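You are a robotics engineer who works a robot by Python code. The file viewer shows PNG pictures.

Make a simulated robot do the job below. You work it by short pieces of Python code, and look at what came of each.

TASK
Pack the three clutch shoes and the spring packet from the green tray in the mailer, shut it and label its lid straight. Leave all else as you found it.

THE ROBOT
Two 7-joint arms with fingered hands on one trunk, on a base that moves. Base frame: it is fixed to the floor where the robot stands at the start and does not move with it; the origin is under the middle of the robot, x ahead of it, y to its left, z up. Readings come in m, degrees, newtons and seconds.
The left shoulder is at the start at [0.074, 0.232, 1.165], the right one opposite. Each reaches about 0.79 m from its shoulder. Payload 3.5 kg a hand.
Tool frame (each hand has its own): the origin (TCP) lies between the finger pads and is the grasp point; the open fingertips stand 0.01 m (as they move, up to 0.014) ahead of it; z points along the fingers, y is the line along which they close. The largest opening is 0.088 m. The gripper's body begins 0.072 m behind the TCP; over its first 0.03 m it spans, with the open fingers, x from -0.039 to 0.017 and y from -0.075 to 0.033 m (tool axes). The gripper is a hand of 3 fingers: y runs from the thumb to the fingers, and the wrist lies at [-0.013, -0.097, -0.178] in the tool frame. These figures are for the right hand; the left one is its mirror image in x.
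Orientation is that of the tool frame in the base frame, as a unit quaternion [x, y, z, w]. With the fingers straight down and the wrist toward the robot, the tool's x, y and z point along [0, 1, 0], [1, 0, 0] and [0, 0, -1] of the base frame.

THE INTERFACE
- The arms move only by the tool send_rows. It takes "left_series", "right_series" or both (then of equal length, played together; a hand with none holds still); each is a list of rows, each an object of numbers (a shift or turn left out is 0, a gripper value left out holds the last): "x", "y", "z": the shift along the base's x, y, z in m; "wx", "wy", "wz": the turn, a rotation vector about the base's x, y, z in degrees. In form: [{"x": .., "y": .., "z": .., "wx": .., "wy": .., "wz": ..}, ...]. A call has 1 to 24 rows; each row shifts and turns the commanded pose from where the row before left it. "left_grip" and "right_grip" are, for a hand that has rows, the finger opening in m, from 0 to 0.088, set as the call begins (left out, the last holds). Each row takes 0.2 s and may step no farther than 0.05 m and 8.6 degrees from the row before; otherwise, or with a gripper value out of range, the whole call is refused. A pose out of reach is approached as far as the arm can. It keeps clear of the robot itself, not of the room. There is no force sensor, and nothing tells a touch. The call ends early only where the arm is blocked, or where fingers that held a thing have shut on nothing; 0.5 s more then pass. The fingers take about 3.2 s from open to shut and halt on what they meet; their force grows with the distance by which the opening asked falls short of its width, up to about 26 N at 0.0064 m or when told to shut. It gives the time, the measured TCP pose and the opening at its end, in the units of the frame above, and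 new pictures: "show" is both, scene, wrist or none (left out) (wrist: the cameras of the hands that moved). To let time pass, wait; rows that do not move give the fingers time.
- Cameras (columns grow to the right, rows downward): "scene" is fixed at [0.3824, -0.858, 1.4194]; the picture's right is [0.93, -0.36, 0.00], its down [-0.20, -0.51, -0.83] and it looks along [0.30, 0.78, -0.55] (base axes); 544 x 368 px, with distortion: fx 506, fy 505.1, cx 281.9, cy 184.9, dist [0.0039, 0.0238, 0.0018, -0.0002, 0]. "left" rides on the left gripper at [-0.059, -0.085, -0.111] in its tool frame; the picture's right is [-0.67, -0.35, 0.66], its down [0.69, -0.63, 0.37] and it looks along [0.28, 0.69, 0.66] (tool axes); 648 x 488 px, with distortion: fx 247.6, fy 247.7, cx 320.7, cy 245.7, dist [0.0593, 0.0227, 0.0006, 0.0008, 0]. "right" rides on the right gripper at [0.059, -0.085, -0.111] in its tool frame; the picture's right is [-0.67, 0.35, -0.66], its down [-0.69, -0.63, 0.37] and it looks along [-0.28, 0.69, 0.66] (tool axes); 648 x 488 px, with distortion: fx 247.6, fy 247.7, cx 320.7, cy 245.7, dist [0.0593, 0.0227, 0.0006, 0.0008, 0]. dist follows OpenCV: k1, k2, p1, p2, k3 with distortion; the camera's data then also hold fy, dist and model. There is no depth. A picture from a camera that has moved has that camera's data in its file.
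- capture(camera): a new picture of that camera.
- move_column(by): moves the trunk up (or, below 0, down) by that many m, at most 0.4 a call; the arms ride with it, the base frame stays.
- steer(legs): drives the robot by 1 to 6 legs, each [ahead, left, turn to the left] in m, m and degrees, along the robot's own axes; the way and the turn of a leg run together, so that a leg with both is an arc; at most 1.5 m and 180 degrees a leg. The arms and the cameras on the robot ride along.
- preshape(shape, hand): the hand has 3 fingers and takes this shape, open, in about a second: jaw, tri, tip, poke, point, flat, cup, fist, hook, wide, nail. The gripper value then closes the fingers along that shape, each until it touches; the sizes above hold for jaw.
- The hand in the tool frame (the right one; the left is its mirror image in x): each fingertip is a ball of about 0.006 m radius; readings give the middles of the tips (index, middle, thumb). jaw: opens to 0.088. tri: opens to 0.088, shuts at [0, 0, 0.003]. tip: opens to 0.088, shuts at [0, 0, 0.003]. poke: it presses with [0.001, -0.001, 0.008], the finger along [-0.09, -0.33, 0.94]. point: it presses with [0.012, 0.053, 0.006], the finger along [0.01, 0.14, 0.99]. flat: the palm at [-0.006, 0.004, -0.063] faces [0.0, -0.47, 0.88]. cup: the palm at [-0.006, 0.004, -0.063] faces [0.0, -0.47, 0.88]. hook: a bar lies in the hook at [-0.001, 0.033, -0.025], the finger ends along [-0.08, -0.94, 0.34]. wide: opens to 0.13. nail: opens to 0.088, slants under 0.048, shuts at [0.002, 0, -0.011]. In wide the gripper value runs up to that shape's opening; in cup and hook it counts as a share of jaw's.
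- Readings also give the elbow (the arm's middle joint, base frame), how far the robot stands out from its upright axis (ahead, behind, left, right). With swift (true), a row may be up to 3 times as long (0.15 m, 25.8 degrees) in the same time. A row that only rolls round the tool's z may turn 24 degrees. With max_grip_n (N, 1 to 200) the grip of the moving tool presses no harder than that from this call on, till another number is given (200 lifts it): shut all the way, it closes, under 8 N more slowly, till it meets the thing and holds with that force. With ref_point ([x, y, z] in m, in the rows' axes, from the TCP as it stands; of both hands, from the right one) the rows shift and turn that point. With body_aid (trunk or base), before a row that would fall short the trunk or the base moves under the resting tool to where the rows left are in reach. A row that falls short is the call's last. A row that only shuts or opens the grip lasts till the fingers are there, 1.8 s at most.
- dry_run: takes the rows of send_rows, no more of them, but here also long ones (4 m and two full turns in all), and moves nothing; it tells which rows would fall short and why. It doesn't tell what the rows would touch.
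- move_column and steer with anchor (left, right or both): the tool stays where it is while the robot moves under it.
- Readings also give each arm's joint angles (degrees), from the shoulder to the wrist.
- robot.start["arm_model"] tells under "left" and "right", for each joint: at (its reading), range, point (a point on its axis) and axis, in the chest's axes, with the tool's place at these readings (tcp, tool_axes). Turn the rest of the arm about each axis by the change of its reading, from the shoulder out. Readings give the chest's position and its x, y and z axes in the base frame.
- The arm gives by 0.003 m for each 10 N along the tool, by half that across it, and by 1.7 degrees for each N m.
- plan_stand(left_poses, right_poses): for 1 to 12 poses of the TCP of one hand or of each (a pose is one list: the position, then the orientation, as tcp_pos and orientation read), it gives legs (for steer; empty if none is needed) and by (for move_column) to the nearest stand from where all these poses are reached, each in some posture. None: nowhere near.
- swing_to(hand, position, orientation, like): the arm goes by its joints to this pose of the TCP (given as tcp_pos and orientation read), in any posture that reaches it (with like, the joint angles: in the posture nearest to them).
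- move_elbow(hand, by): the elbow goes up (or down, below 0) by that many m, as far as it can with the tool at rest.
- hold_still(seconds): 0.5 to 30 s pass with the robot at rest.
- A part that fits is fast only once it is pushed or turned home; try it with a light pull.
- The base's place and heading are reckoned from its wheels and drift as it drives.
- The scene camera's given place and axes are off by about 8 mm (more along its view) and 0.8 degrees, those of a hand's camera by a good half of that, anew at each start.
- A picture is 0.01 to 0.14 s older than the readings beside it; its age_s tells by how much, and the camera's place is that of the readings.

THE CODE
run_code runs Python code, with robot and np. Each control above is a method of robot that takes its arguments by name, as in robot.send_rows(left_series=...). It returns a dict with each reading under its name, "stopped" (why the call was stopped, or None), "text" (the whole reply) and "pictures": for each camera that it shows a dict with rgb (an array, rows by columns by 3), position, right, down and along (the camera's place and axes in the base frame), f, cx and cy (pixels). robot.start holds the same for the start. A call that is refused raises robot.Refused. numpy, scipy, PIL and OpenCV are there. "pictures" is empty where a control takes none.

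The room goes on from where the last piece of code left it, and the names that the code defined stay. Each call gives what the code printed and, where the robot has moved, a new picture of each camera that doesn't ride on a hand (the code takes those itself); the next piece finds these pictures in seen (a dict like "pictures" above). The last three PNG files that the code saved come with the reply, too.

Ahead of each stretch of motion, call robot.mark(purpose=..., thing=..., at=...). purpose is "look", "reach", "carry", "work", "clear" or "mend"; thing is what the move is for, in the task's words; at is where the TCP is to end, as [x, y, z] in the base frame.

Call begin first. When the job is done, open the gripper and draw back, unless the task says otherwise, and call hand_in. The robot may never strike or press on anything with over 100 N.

Request:
begin()

```text
The code runs in /workdir/runs/start0.
clock: 0.0
left_tcp_pos: [0.467, 0.0034, 1.1171]
left_orientation: [0.707, 0.707, 0.0, -0.002]
left_opening: 0.0877
left_shape: jaw
left_fingertips: [[-0.0049, 0.0496, 0.0022], [0.0094, 0.0502, 0.0034], [-0.0005, -0.0498, 0.0005]]
left_joint angles: [111.1, 43.4, -68.1, 109.4, 112.8, -116.1, 127.8]
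left_elbow: [0.3518, 0.3024, 1.2662]
right_tcp_pos: [0.3481, -0.4415, 0.9832]
right_orientation: [0.707, 0.707, -0.001, 0.0]
right_opening: 0.0877
right_shape: jaw
right_fingertips: [[0.0052, 0.049, 0.0022], [-0.0087, 0.05, 0.0028], [0.0002, -0.0498, 0.001]]
right_joint angles: [16.5, 146.1, -47.6, 133.5, 36.1, 0.6, 91.5]
right_elbow: [0.0625, -0.4254, 1.3834]
trunk travel left (down, up): [-0.224, 0.231]
robot x, y, heading: [-0.001, 0.0016, -0.1]
stands out: [0.531, 0.258, 0.356, 0.514]
chest position: [0.0155, -0.002, 1.1462]
chest axes: [[0.9896, 0.0002, -0.1438], [0.0, 1.0, 0.0012], [0.1438, -0.0012, 0.9896]]
at 0 s; pictures: scene
```

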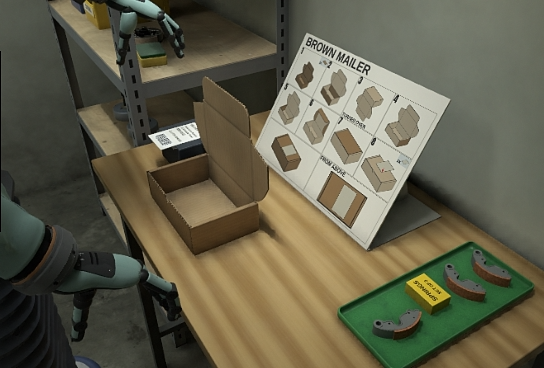

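```python
from PIL import Image
import cv2, os
print(robot.start.keys())
print(robot.start['arm_model'])
P={}
for c in ['scene','left','right']:
    r=robot.capture(camera=c)
    p=r['pictures'][c]; P[c]=p
    print(c,{k:v for k,v in p.items() if k!='rgb'})
    im=Image.fromarray(p['rgb']); 
    s=3 if c=='scene' else 2
    im.resize((im.width*s,im.height*s),Image.LANCZOS).save(c+'.png')
print(r['text'])
```

```text
dict_keys(['stopped', 'text', 'clock', 'left_tcp_pos', 'left_orientation', 'left_opening', 'left_shape', 'left_fingertips', 'left_joint angles', 'left_elbow', 'right_tcp_pos', 'right_orientation', 'right_opening', 'right_shape', 'right_fingertips', 'right_joint angles', 'right_elbow', 'trunk travel left (down, up)', 'robot x, y, heading', 'stands out', 'chest position', 'chest axes', 'pictures', 'arm_model'])
{'left': {'at': [111.12, 43.35, -68.1, 109.41, 112.81, -116.12, 127.8], 'range': [[-66.0, 170.0], [-23.0, 147.0], [-147.0, 147.0], [2.0, 144.0], [-164.0, 164.0], [-164.0, 164.0], [-172.0, 172.0]], 'point': [[0.037, 0.1744, 0.0007], [0.0555, 0.2338, 0.0265], [0.1311, 0.2632, 0.0664], [0.3145, 0.3048, 0.1659], [0.3355, 0.2135, 0.1865], [0.3266, 0.0197, 0.1999], [0.3658, 0.0197, 0.1613]], 'axis': [[0.0006, -0.9557, -0.2944], [-0.3626, -0.2746, 0.8906], [-0.8362, -0.3261, -0.441], [0.4899, -0.0826, -0.8679], [0.0454, 0.9966, -0.0692], [-0.8367, 0.5305, -0.1359], [-0.7114, 0.001, 0.7028]], 'slides': [False, False, False, False, False, False, False], 'tcp': [0.4483, 0.0068, 0.0381], 'tool_axes': [[0.0, 1.0, -0.0015], [0.9894, 0.0003, 0.1451], [0.1451, -0.0015, -0.9894]]}, 'right': {'at': [16.47, 146.07, -47.62, 133.49, 36.08, 0.62, 91.5], 'range': [[-66.0, 170.0], [-23.0, 147.0], [-147.0, 147.0], [2.0, 144.0], [-164.0, 164.0], [-164.0, 164.0], [-172.0, 172.0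]], 'point': [[0.037, -0.1716, 0.0011], [0.0426, -0.2388, 0.002], [0.0263, -0.2898, 0.0747], [0.0118, -0.4248, 0.2386], [0.0892, -0.4485, 0.1871], [0.2275, -0.4504, 0.0505], [0.2666, -0.4505, 0.0118]], 'axis': [[-0.0009, -0.955, 0.2966], [-0.9583, -0.084, -0.2732], [-0.1801, -0.5648, 0.8053], [0.5583, 0.6153, 0.5564], [0.7114, -0.0101, -0.7027], [0.9642, 0.0236, 0.2641], [0.7113, -0.0008, -0.7029]], 'slides': [False, False, False, False, False, False, False], 'tcp': [0.3491, -0.4379, -0.1114], 'tool_axes': [[-0.0005, 1.0, -0.0016], [0.9894, 0.0007, 0.145], [0.145, -0.0015, -0.9894]]}}
scene {'position': array([ 0.3824, -0.858 ,  1.4194]), 'right': array([ 0.9333, -0.3592,  0.    ]), 'down': array([-0.198 , -0.5144, -0.8344]), 'along': array([ 0.2997,  0.7787, -0.5511]), 'f': 506.0, 'cx': 281.9, 'cy': 184.9, 'fy': 505.1, 'dist': array([ 0.0039,  0.0238,  0.0018, -0.0002,  0.    ]), 'model': 'radial', 'age_s': 0.107}
left {'position': array([ 0.3833, -0.0564,  1.2287]), 'right': array([-0.3483, -0.6696, -0.656 ]), 'down': array([-0.6307,  0.6851, -0.3645]), 'along': array([ 0.6935,  0.2867, -0.661 ]), 'f': 247.6, 'cx': 320.7, 'cy': 245.7, 'fy': 247.7, 'dist': array([0.0593, 0.0227, 0.0006, 0.0008, 0.    ]), 'model': 'radial', 'age_s': 0.031}
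right {'position': array([ 0.2641, -0.3807,  1.0932]), 'right': array([ 0.3498, -0.6689,  0.6559]), 'down': array([-0.6295, -0.6864, -0.3641]), 'along': array([ 0.6937, -0.2855, -0.6612]), 'f': 247.6, 'cx': 320.7, 'cy': 245.7, 'fy': 247.7, 'dist': array([0.0593, 0.0227, 0.0006, 0.0008, 0.    ]), 'model': 'radial', 'age_s': 0.049}
taken
at 0 s; pictures: scene.png, left.png, right.png
```

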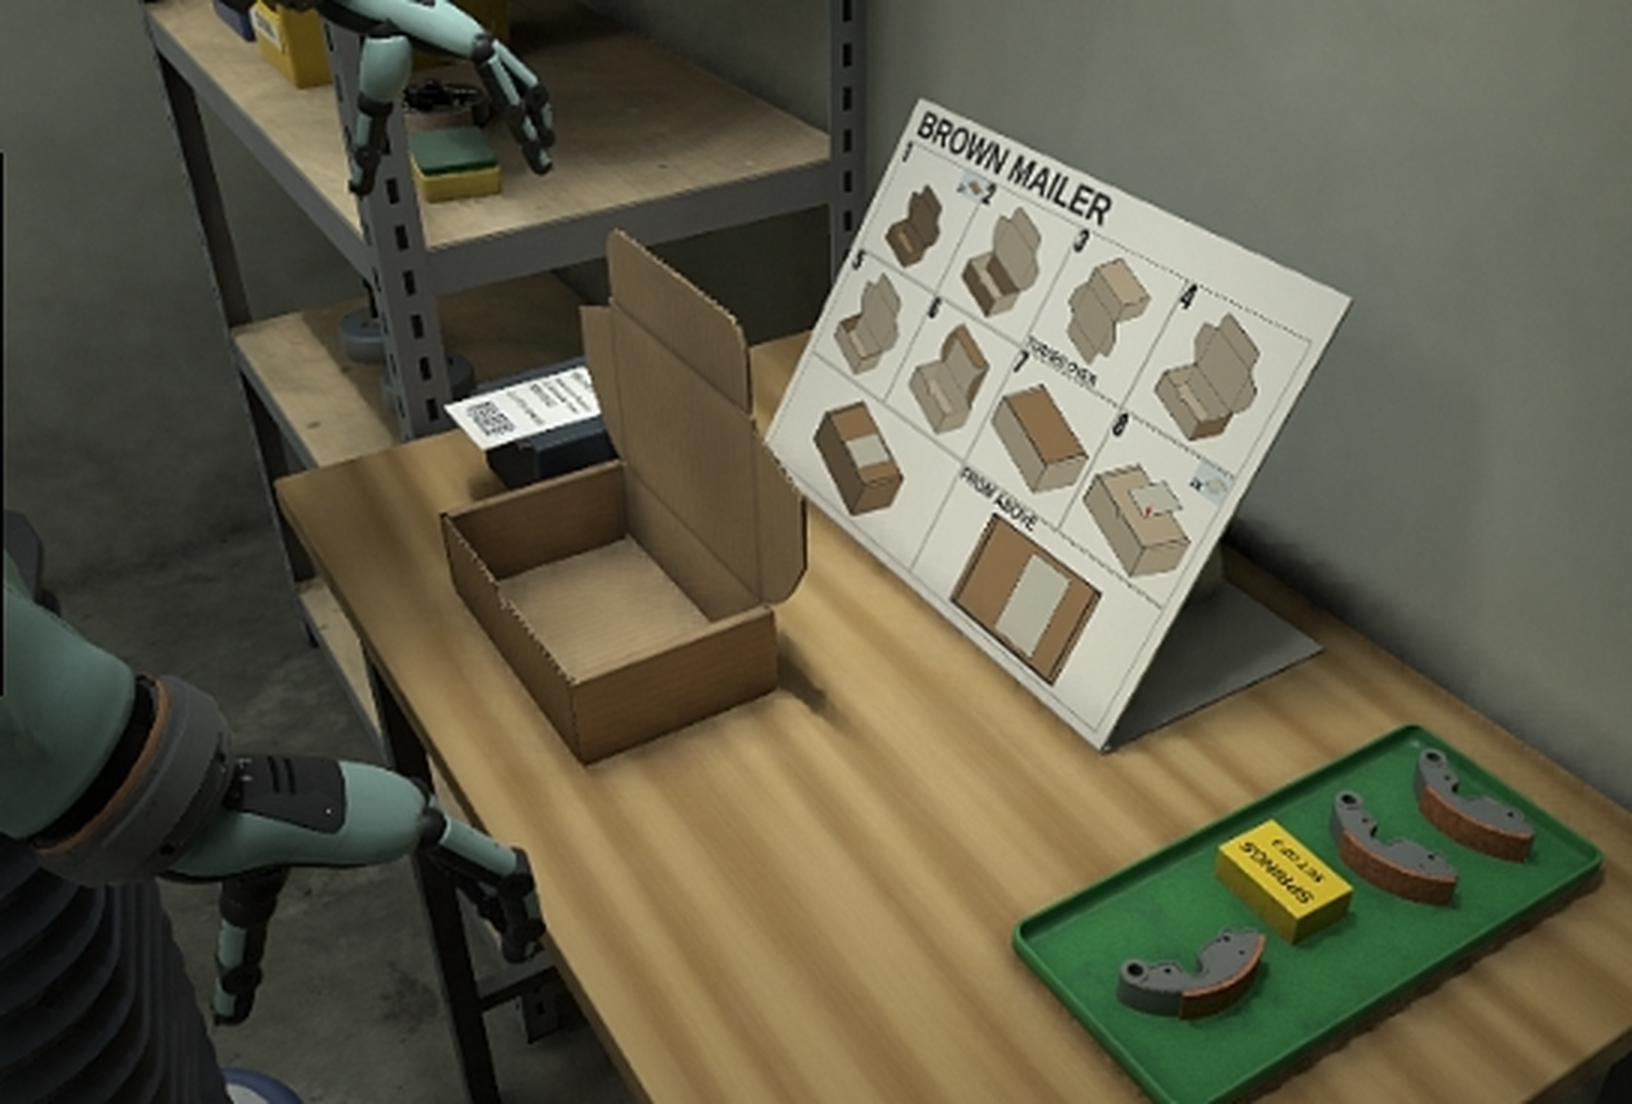

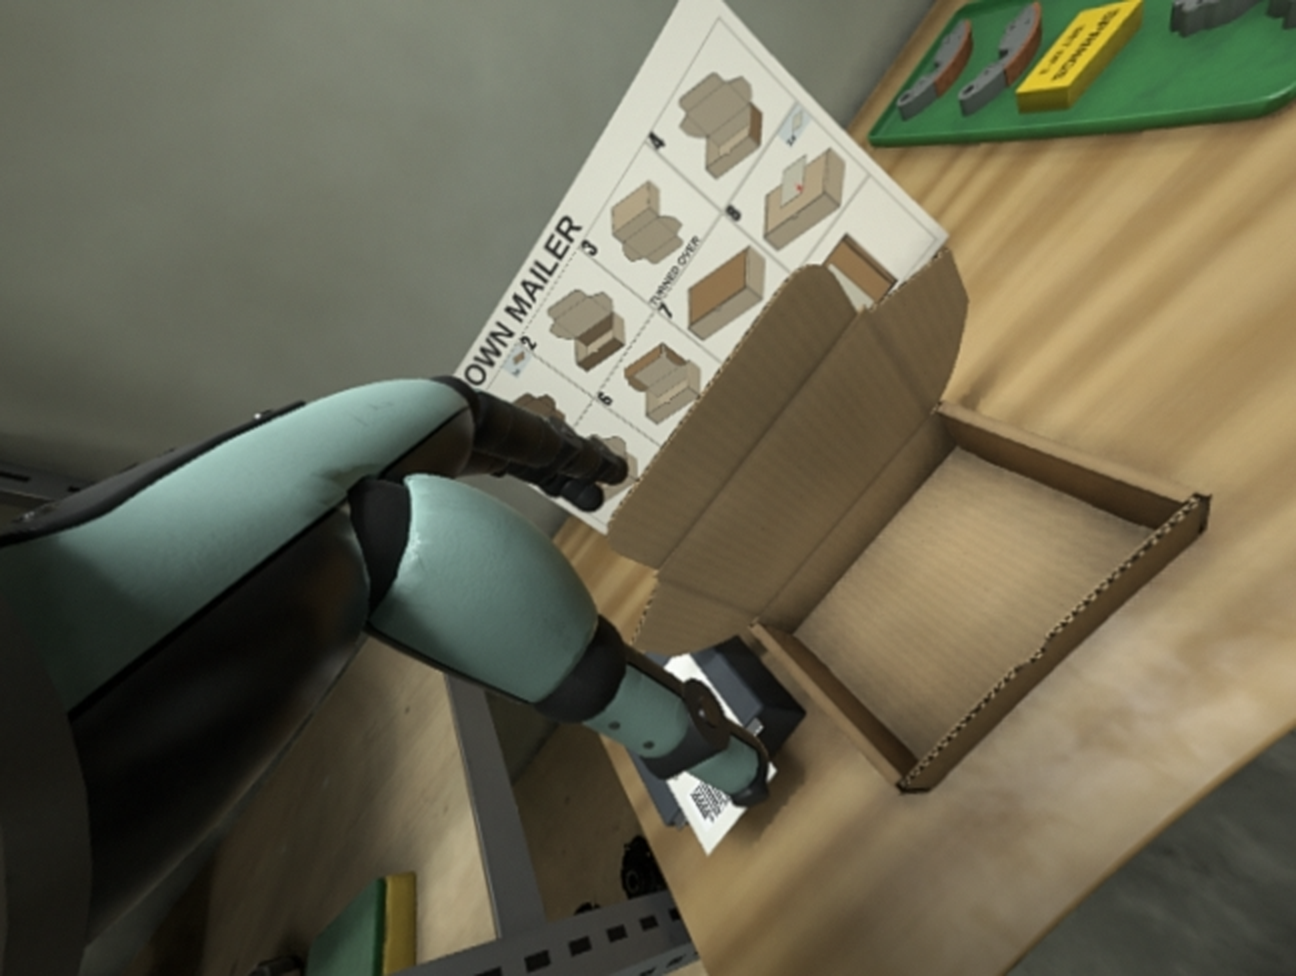

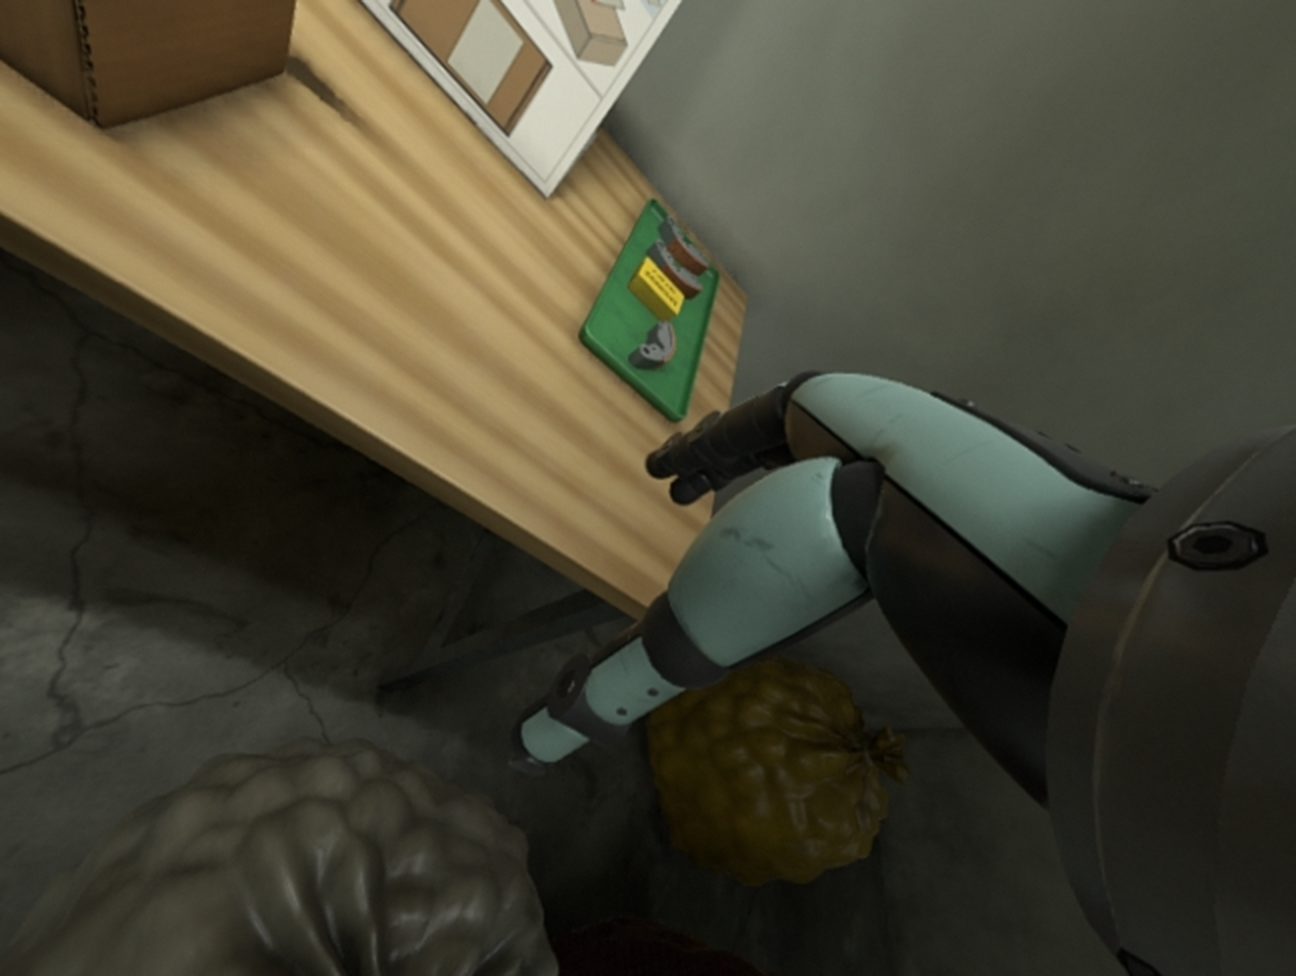

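```python
def cap(c,n=1):
    acc=None
    for i in range(n):
        p=robot.capture(camera=c)['pictures'][c]
        acc=p['rgb'].astype(float) if acc is None else acc+p['rgb']
    p=dict(p); p['rgb']=(acc/n).round().astype(np.uint8); return p
def KD(p):
    return np.array([[p['f'],0,p['cx']],[0,p['fy'],p['cy']],[0,0,1]]),np.array(p['dist'],float)
def RC(p):
    return np.array([p['right'],p['down'],p['along']],float)
def proj(p,X):
    X=np.atleast_2d(np.array(X,float)); K,D=KD(p)
    Xc=(X-p['position'])@RC(p).T
    uv,_=cv2.projectPoints(Xc,np.zeros(3),np.zeros(3),K,D); return uv.reshape(-1,2)
def ray(p,uv):
    K,D=KD(p)
    n=cv2.undistortPointsIter(np.array(uv,float).reshape(-1,1,2),K,D,None,None,(cv2.TERM_CRITERIA_COUNT|cv2.TERM_CRITERIA_EPS,100,1e-9)).reshape(2)
    d=RC(p).T@np.array([n[0],n[1],1.]); return d/np.linalg.norm(d)
def onz(p,uv,z):
    d=ray(p,uv); return p['position']+d*(z-p['position'][2])/d[2]
def tri(obs):
    A=np.zeros((3,3));b=np.zeros(3)
    for p,uv in obs:
        d=ray(p,uv);M=np.eye(3)-np.outer(d,d);A+=M;b+=M@p['position']
    X=np.linalg.solve(A,b)
    return X,[ (proj(p,X)[0]-uv).round(1) for p,uv in obs]
def crop(p,box,s,name,grid=True,step=10,gamma=1):
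    x0,y0,x1,y1=box
    img=p['rgb'] if isinstance(p,dict) else p
    a=img[y0:y1,x0:x1]
    if gamma!=1: a=(255*(a/255.)**gamma).astype(np.uint8)
    a=cv2.resize(a,None,fx=s,fy=s,interpolation=cv2.INTER_CUBIC).copy()
    if grid:
        for x in range((x0//step+1)*step,x1,step):
            X=int((x-x0+.5)*s); cv2.line(a,(X,0),(X,8),(0,255,255),1); 
            if x%(2*step)==0: cv2.putText(a,str(x),(X-14,20),0,.45,(0,255,255),1)
            for y in range((y0//step+1)*step,y1,step):
                Y=int((y-y0+.5)*s); a[Y-1:Y+1,X-1:X+1]=(0,255,255)
        for y in range((y0//step+1)*step,y1,step):
            Y=int((y-y0+.5)*s); cv2.line(a,(0,Y),(8,Y),(0,255,255),1)
            if y%(2*step)==0: cv2.putText(a,str(y),(10,Y+5),0,.45,(0,255,255),1)
    Image.fromarray(a).save(name)
S0=cap('scene',12);L0=cap('left',12);R0=cap('right',12)
src=np.float32([[920,98],[1354,298],[1104,750],[765,440]])/3-1/3
H=cv2.getPerspectiveTransform(src,np.float32([[0,0],[1500,0],[1500,1100],[0,1100]]))
Image.fromarray(cv2.warpPerspective(S0['rgb'],H,(1500,1100),flags=cv2.INTER_CUBIC)).save('a.png')
crop(S0,(135,65,285,265),7,'b.png')
crop(L0,(280,100,630,440),4,'c.png')
```

```text
at 0 s; pictures: a.png, b.png, c.png
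```

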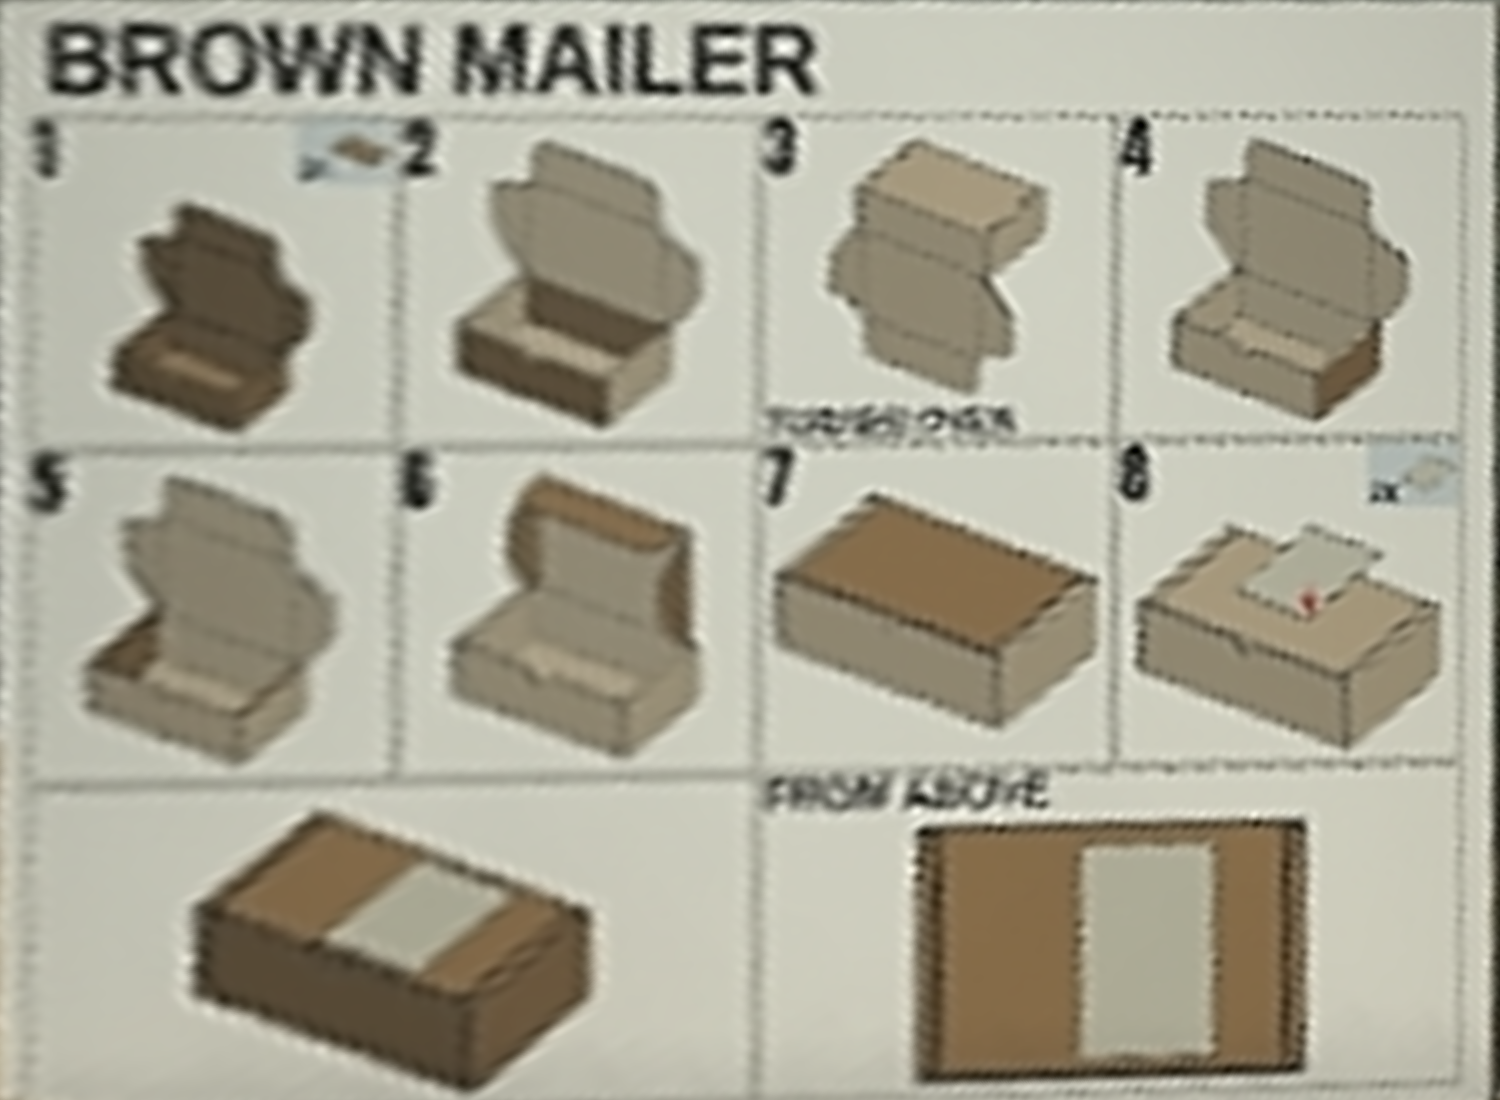

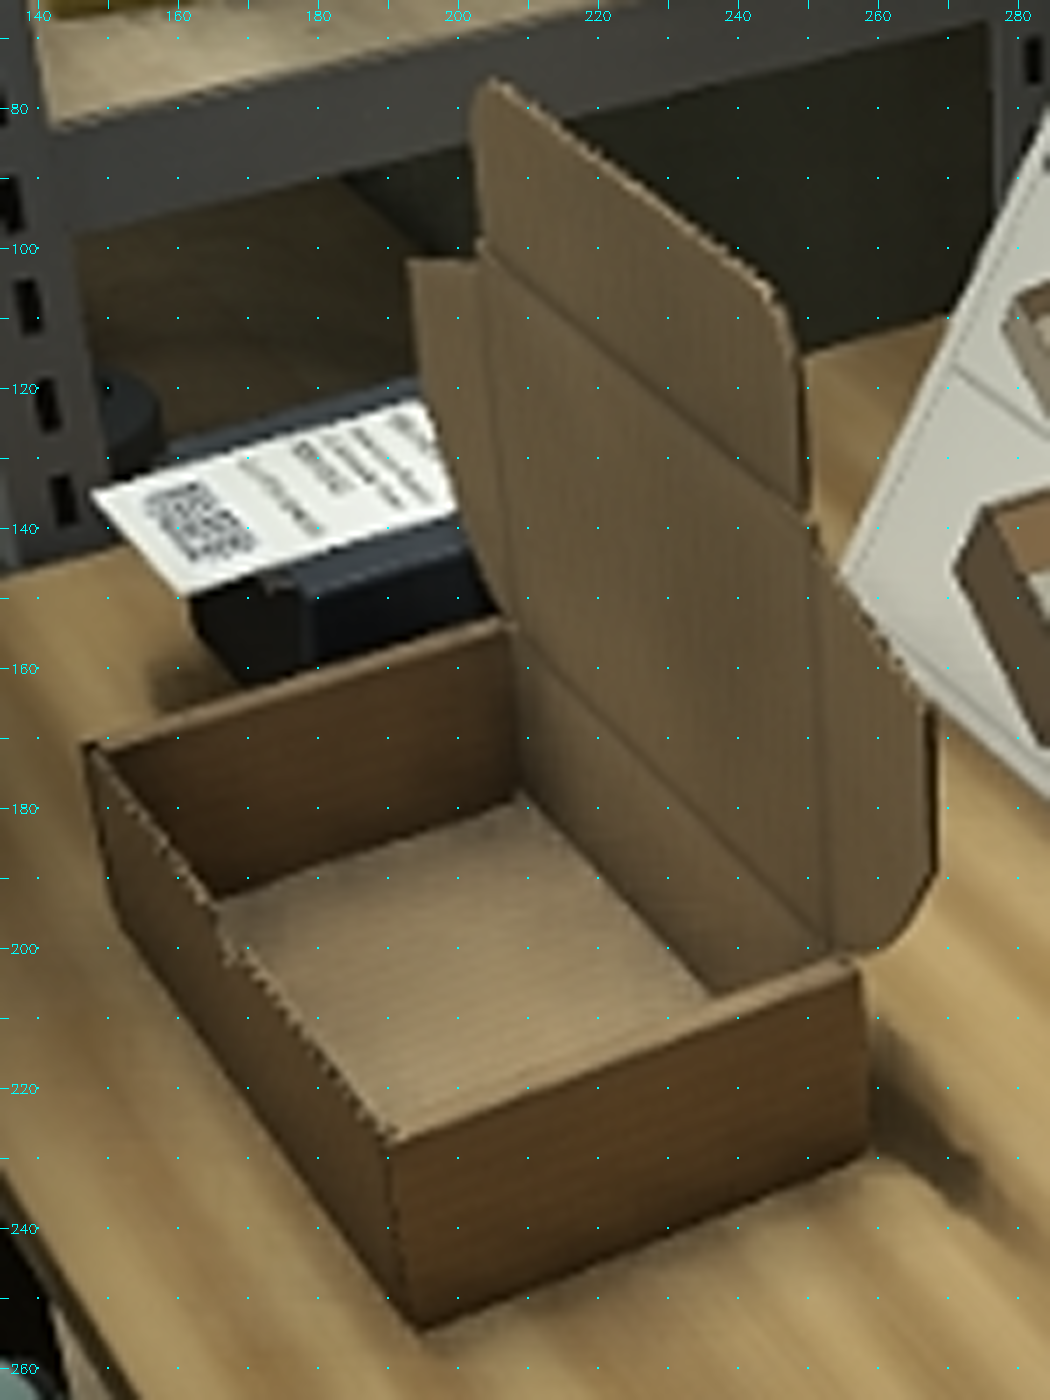

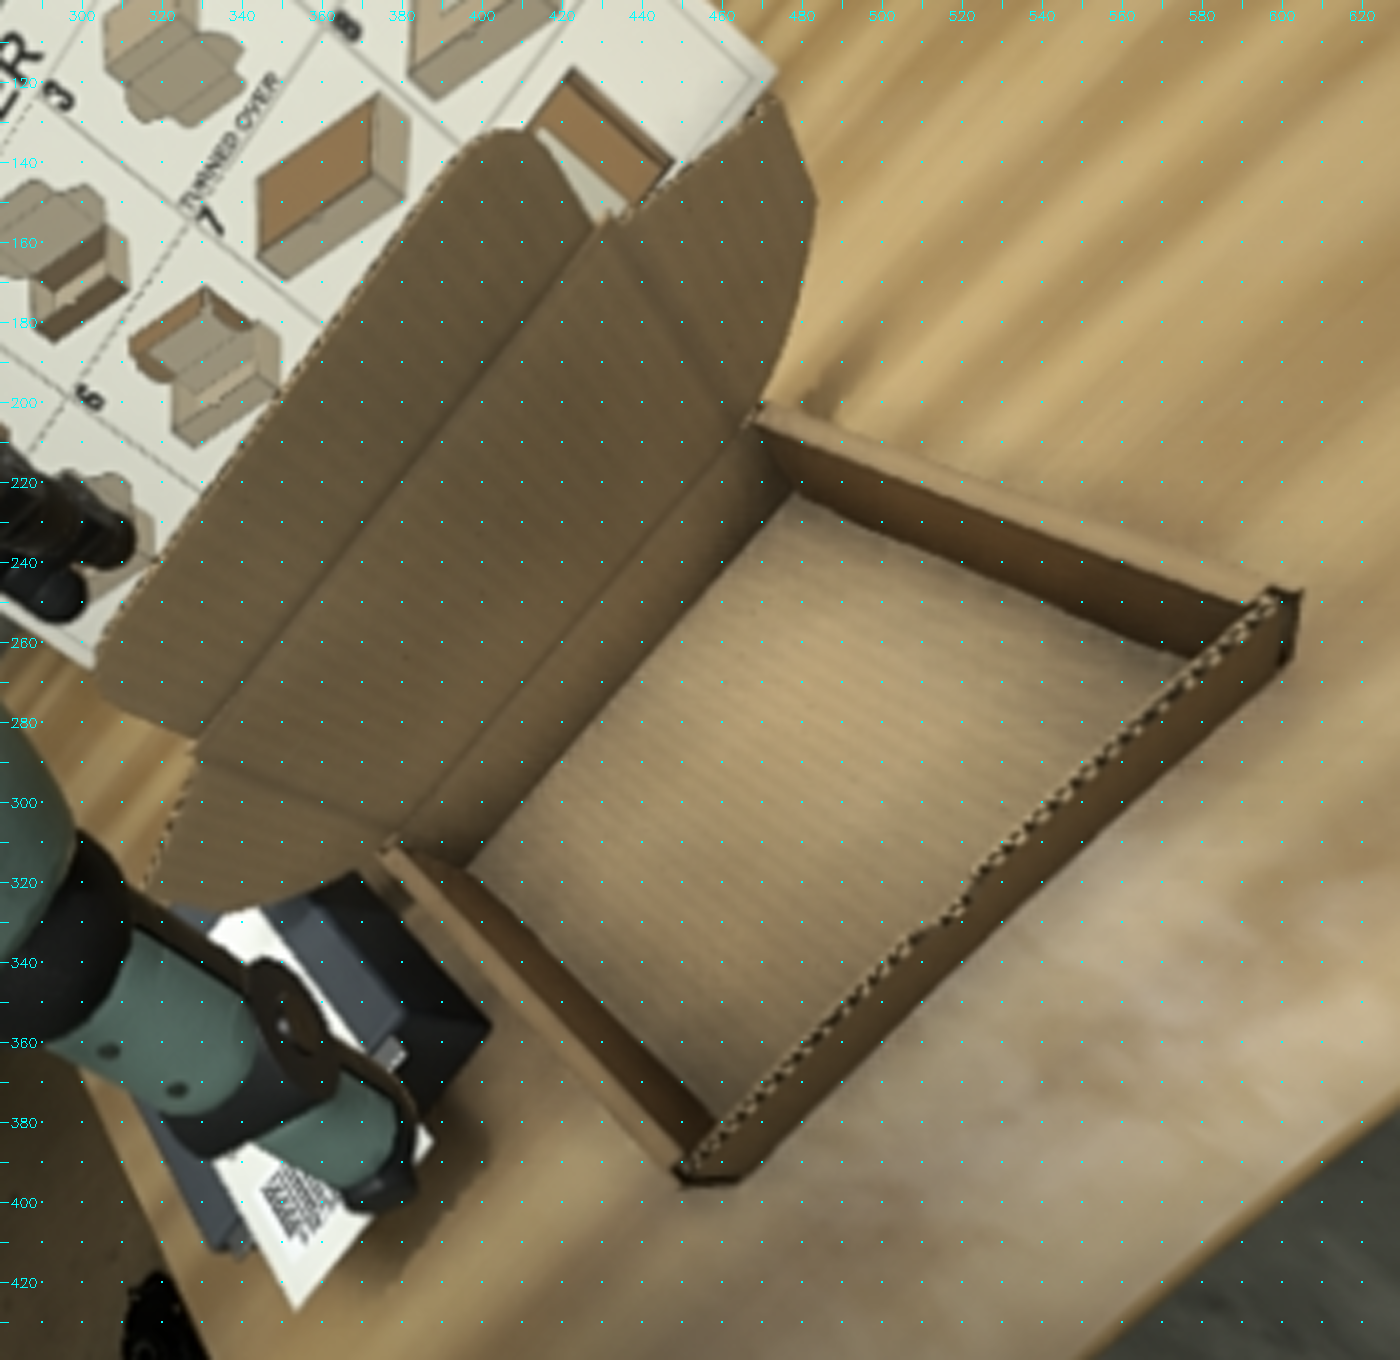

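```python
def cs(X,Y): return (135+X/7-.5,65+Y/7-.5)
def cl(X,Y): return (280+X/4-.5,100+Y/4-.5)
pts={
'FR_top':[(S0,cs(392,1140)),(L0,cl(1283,590))],
'FL_top':[(S0,cs(88,745)),(L0,cl(680,1175))],
'BR_top':[(S0,cs(858,962)),(L0,cl(764,400))],
'BL_top':[(S0,cs(503,617)),(L0,cl(381,855))],
'BL_floor':[(S0,cs(522,792)),(L0,cl(467,872))],
'FR_bot':[(S0,cs(421,1333)),(L0,cl(1292,660)),(R0,(103/2-.25,127/2-.25))],
'FL_bot':[(S0,cs(120,925)),(L0,cl(738,1184))],
'lidTL':[(S0,cs(480,258)),(L0,cl(195,757))],
'lidTR':[(S0,cs(817,540)),(L0,cl(612,222))],
'flapR_tip':[(S0,cs(932,708)),(L0,cl(773,93))],
'label_FL':[(S0,cs(90,492)),(L0,cl(296,1311))],
'label_FR':[(S0,cs(186,598)),(L0,cl(433,1141))],
'card_BR':[(S0,(1104/3-.33,750/3-.33)),(L0,cl(778,70)),(R0,(549/2-.25,197/2-.25))],
'BR_bot':[(S0,cs(869,1155)),(R0,(286/2-.25,72/2-.25))],
}
for k,v in pts.items():
    X,e=tri(v);print(k,X.round(4),e)
crop(S0,(330,230,544,368),7,'a.png')
crop(L0,(420,0,648,90),6,'b.png')
crop(R0,(260,80,390,230),8,'c.png')
```

```text
FR_top [ 0.4761 -0.162   0.8777] [array([-3.3,  1.5]), array([-8. , -4.2])]
FL_top [0.4347 0.0433 0.8832] [array([-2.6,  0.8]), array([-3.7, -5. ])]
BR_top [ 0.605  -0.1389  0.8808] [array([-2.8,  2.4]), array([-4.3, -2.8])]
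BL_top [0.5628 0.0713 0.8814] [array([-2.4,  1.8]), array([-3.1, -3.1])]
BL_floor [0.5617 0.063  0.8238] [array([-2.5,  1.6]), array([-2.9, -3. ])]
FR_bot [ 0.4743 -0.1641  0.8136] [array([-4.6,  3.1]), array([-6.7, -0.9]), array([ 7.3, -2. ])]
FL_bot [0.4349 0.0481 0.8172] [array([-2.7,  0.8]), array([-3.7, -4.8])]
lidTL [0.5657 0.064  1.0013] [array([-1.9,  2.2]), array([-3.6, -2.9])]
lidTR [ 0.6035 -0.1275  1.0007] [array([-2. ,  2.4]), array([-4.1, -2.7])]
flapR_tip [ 0.6141 -0.1806  0.9807] [array([-2.1,  2.2]), array([-4. , -2.4])]
label_FL [0.4564 0.1714 0.8972] [array([-2.4,  0.9]), array([-2.5, -4.8])]
label_FR [0.4734 0.1031 0.891 ] [array([-2.7,  1.2]), array([-3.2, -4.7])]
card_BR [ 0.7683 -0.2662  0.8142] [array([-3.7,  4.2]), array([-3.9,  2.4]), array([ 4.4, -1.4])]
BR_bot [ 0.6171 -0.1214  0.7985] [array([-0.1,  2.9]), array([-1.1, -5.9])]
at 0 s; pictures: a.png, b.png, c.png
```

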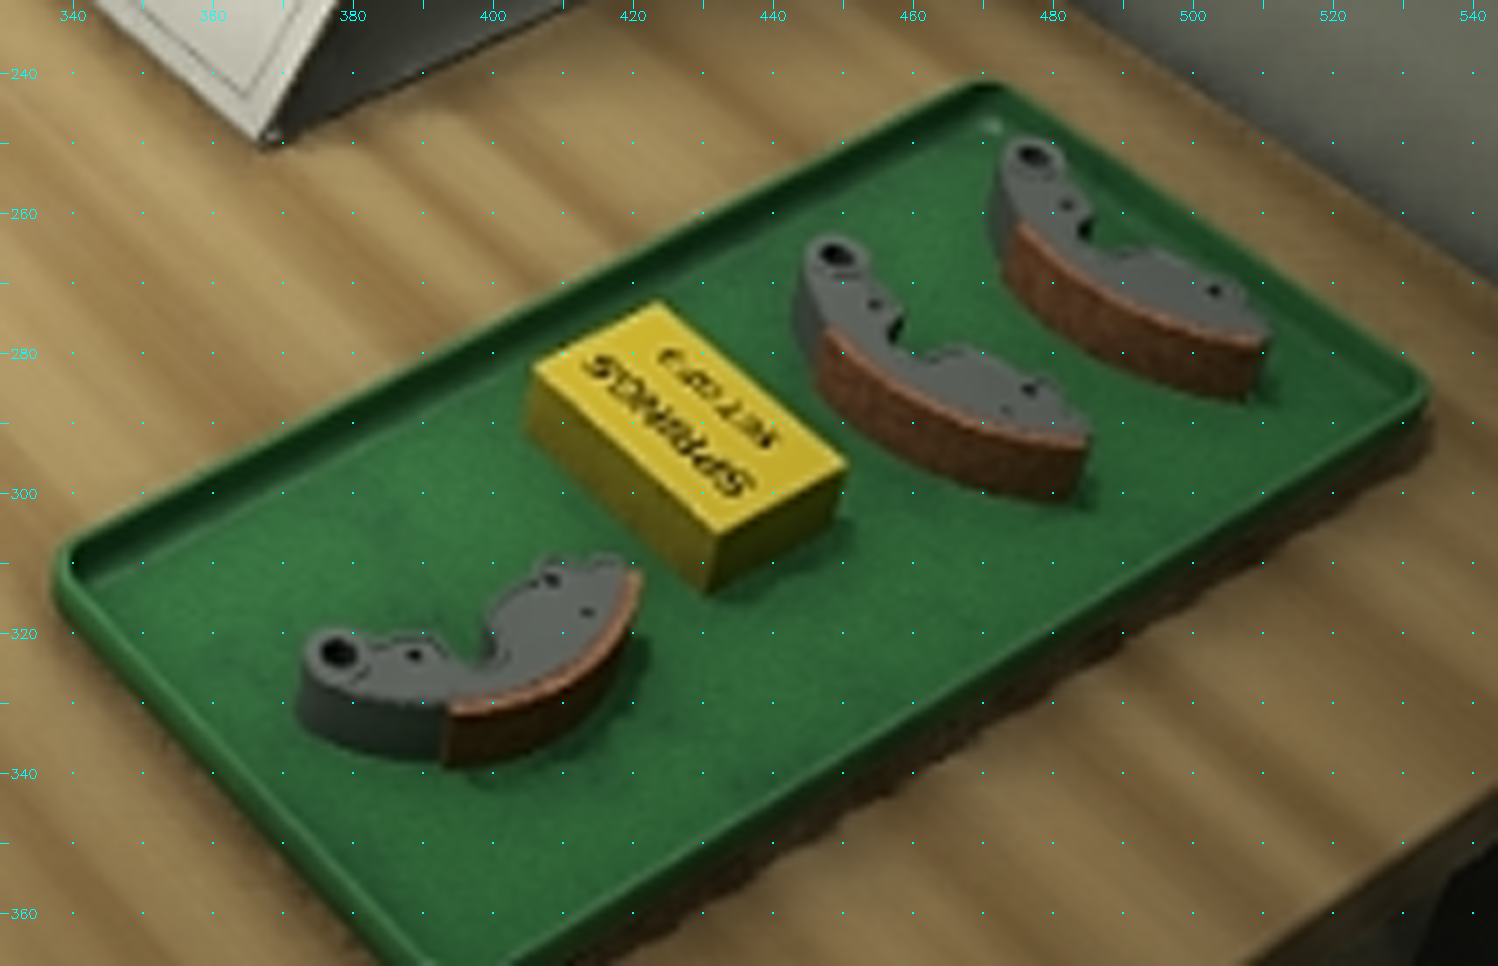

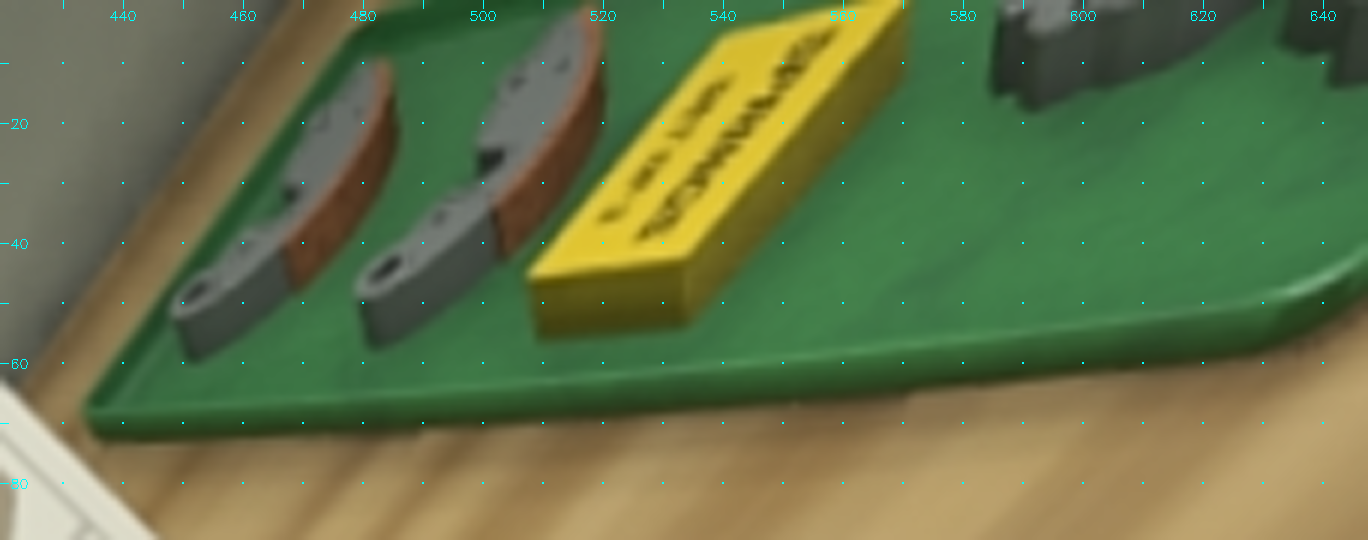

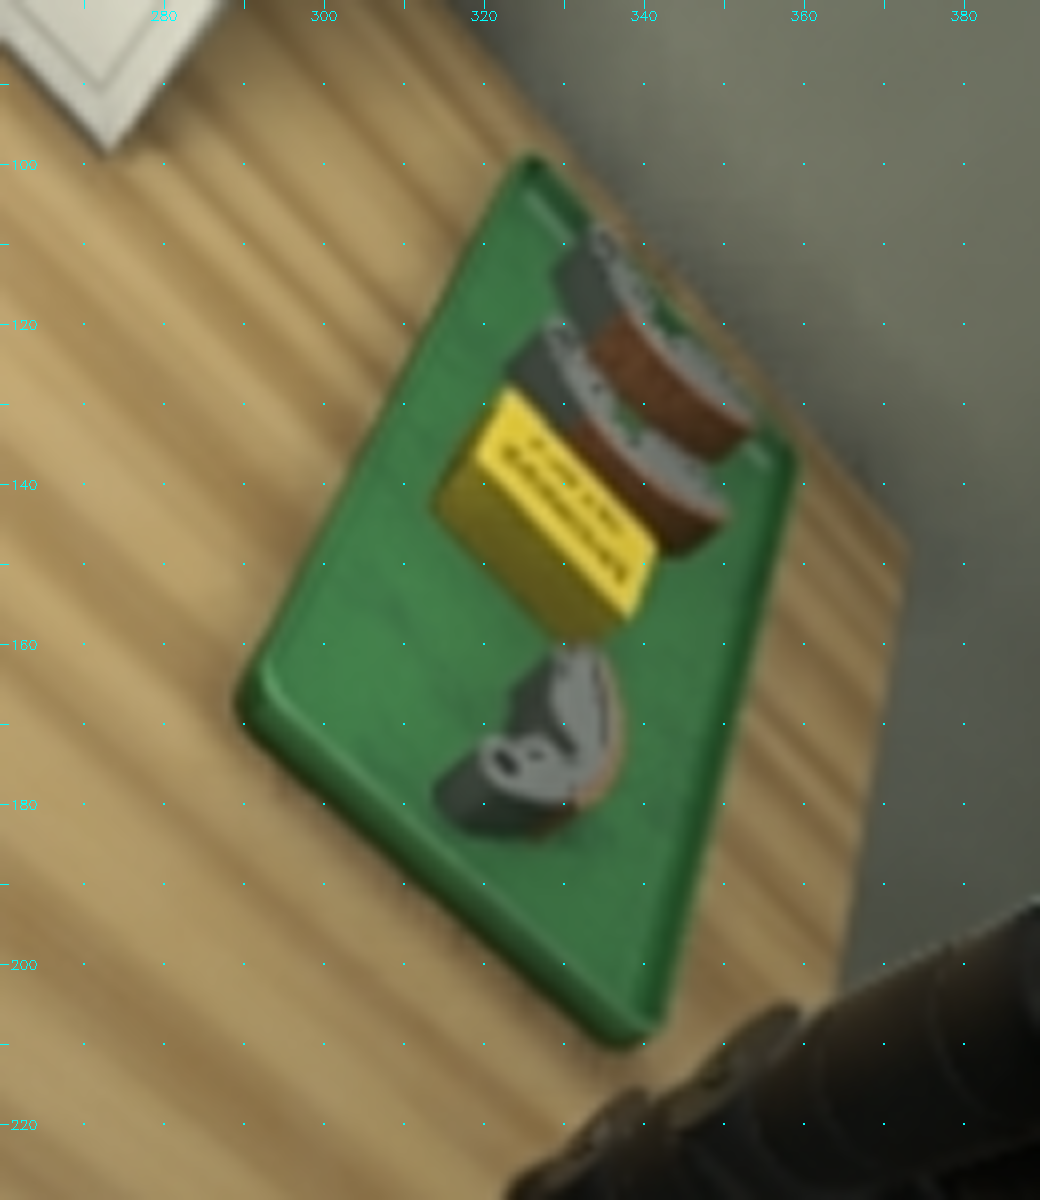

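```python
from scipy.spatial.transform import Rotation as Ro
st=robot.start
def pose(r,h): return np.array(r[h+'_tcp_pos']),Ro.from_quat(r[h+'_orientation']).as_matrix()
def tips(r,h):
    p,R=pose(r,h); return p+np.array(r[h+'_fingertips'])@R.T
def cropm(p,box,s,marks=(),lines=(),gamma=1,step=10,rad=3):
    crop(p,box,s,'/tmp/t.png',gamma=gamma,step=step); a=np.array(Image.open('/tmp/t.png'))
    f=lambda uv:(int(round((uv[0]-box[0]+.5)*s)),int(round((uv[1]-box[1]+.5)*s)))
    for uv in marks: cv2.circle(a,f(uv),rad,(255,0,0),1)
    for l in lines:
        for u,v in zip(l[:-1],l[1:]): cv2.line(a,f(u),f(v),(255,0,255),1,cv2.LINE_AA)
    return a
def save(ims,name):
    if not isinstance(ims,list): ims=[ims]
    h=max(i.shape[0] for i in ims)
    Image.fromarray(np.hstack([np.pad(i,((0,h-i.shape[0]),(0,0),(0,0))) for i in ims])).save(name)
save(cropm(S0,(100,0,200,80),12,proj(S0,tips(st,'left')),gamma=.6),'a.png')
save(cropm(S0,(55,270,195,355),10,proj(S0,tips(st,'right')),gamma=.5),'b.png')
save([cropm(L0,(260,200,400,420),5,proj(L0,tips(st,'left')),gamma=.5),cropm(R0,(240,190,380,410),5,proj(R0,tips(st,'right')),gamma=.5)],'c.png')
print(robot.capture(camera='left').keys())
```

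```text
dict_keys(['stopped', 'text', 'taken', 'pictures'])
at 0 s; pictures: b.png, t.png, c.png
```

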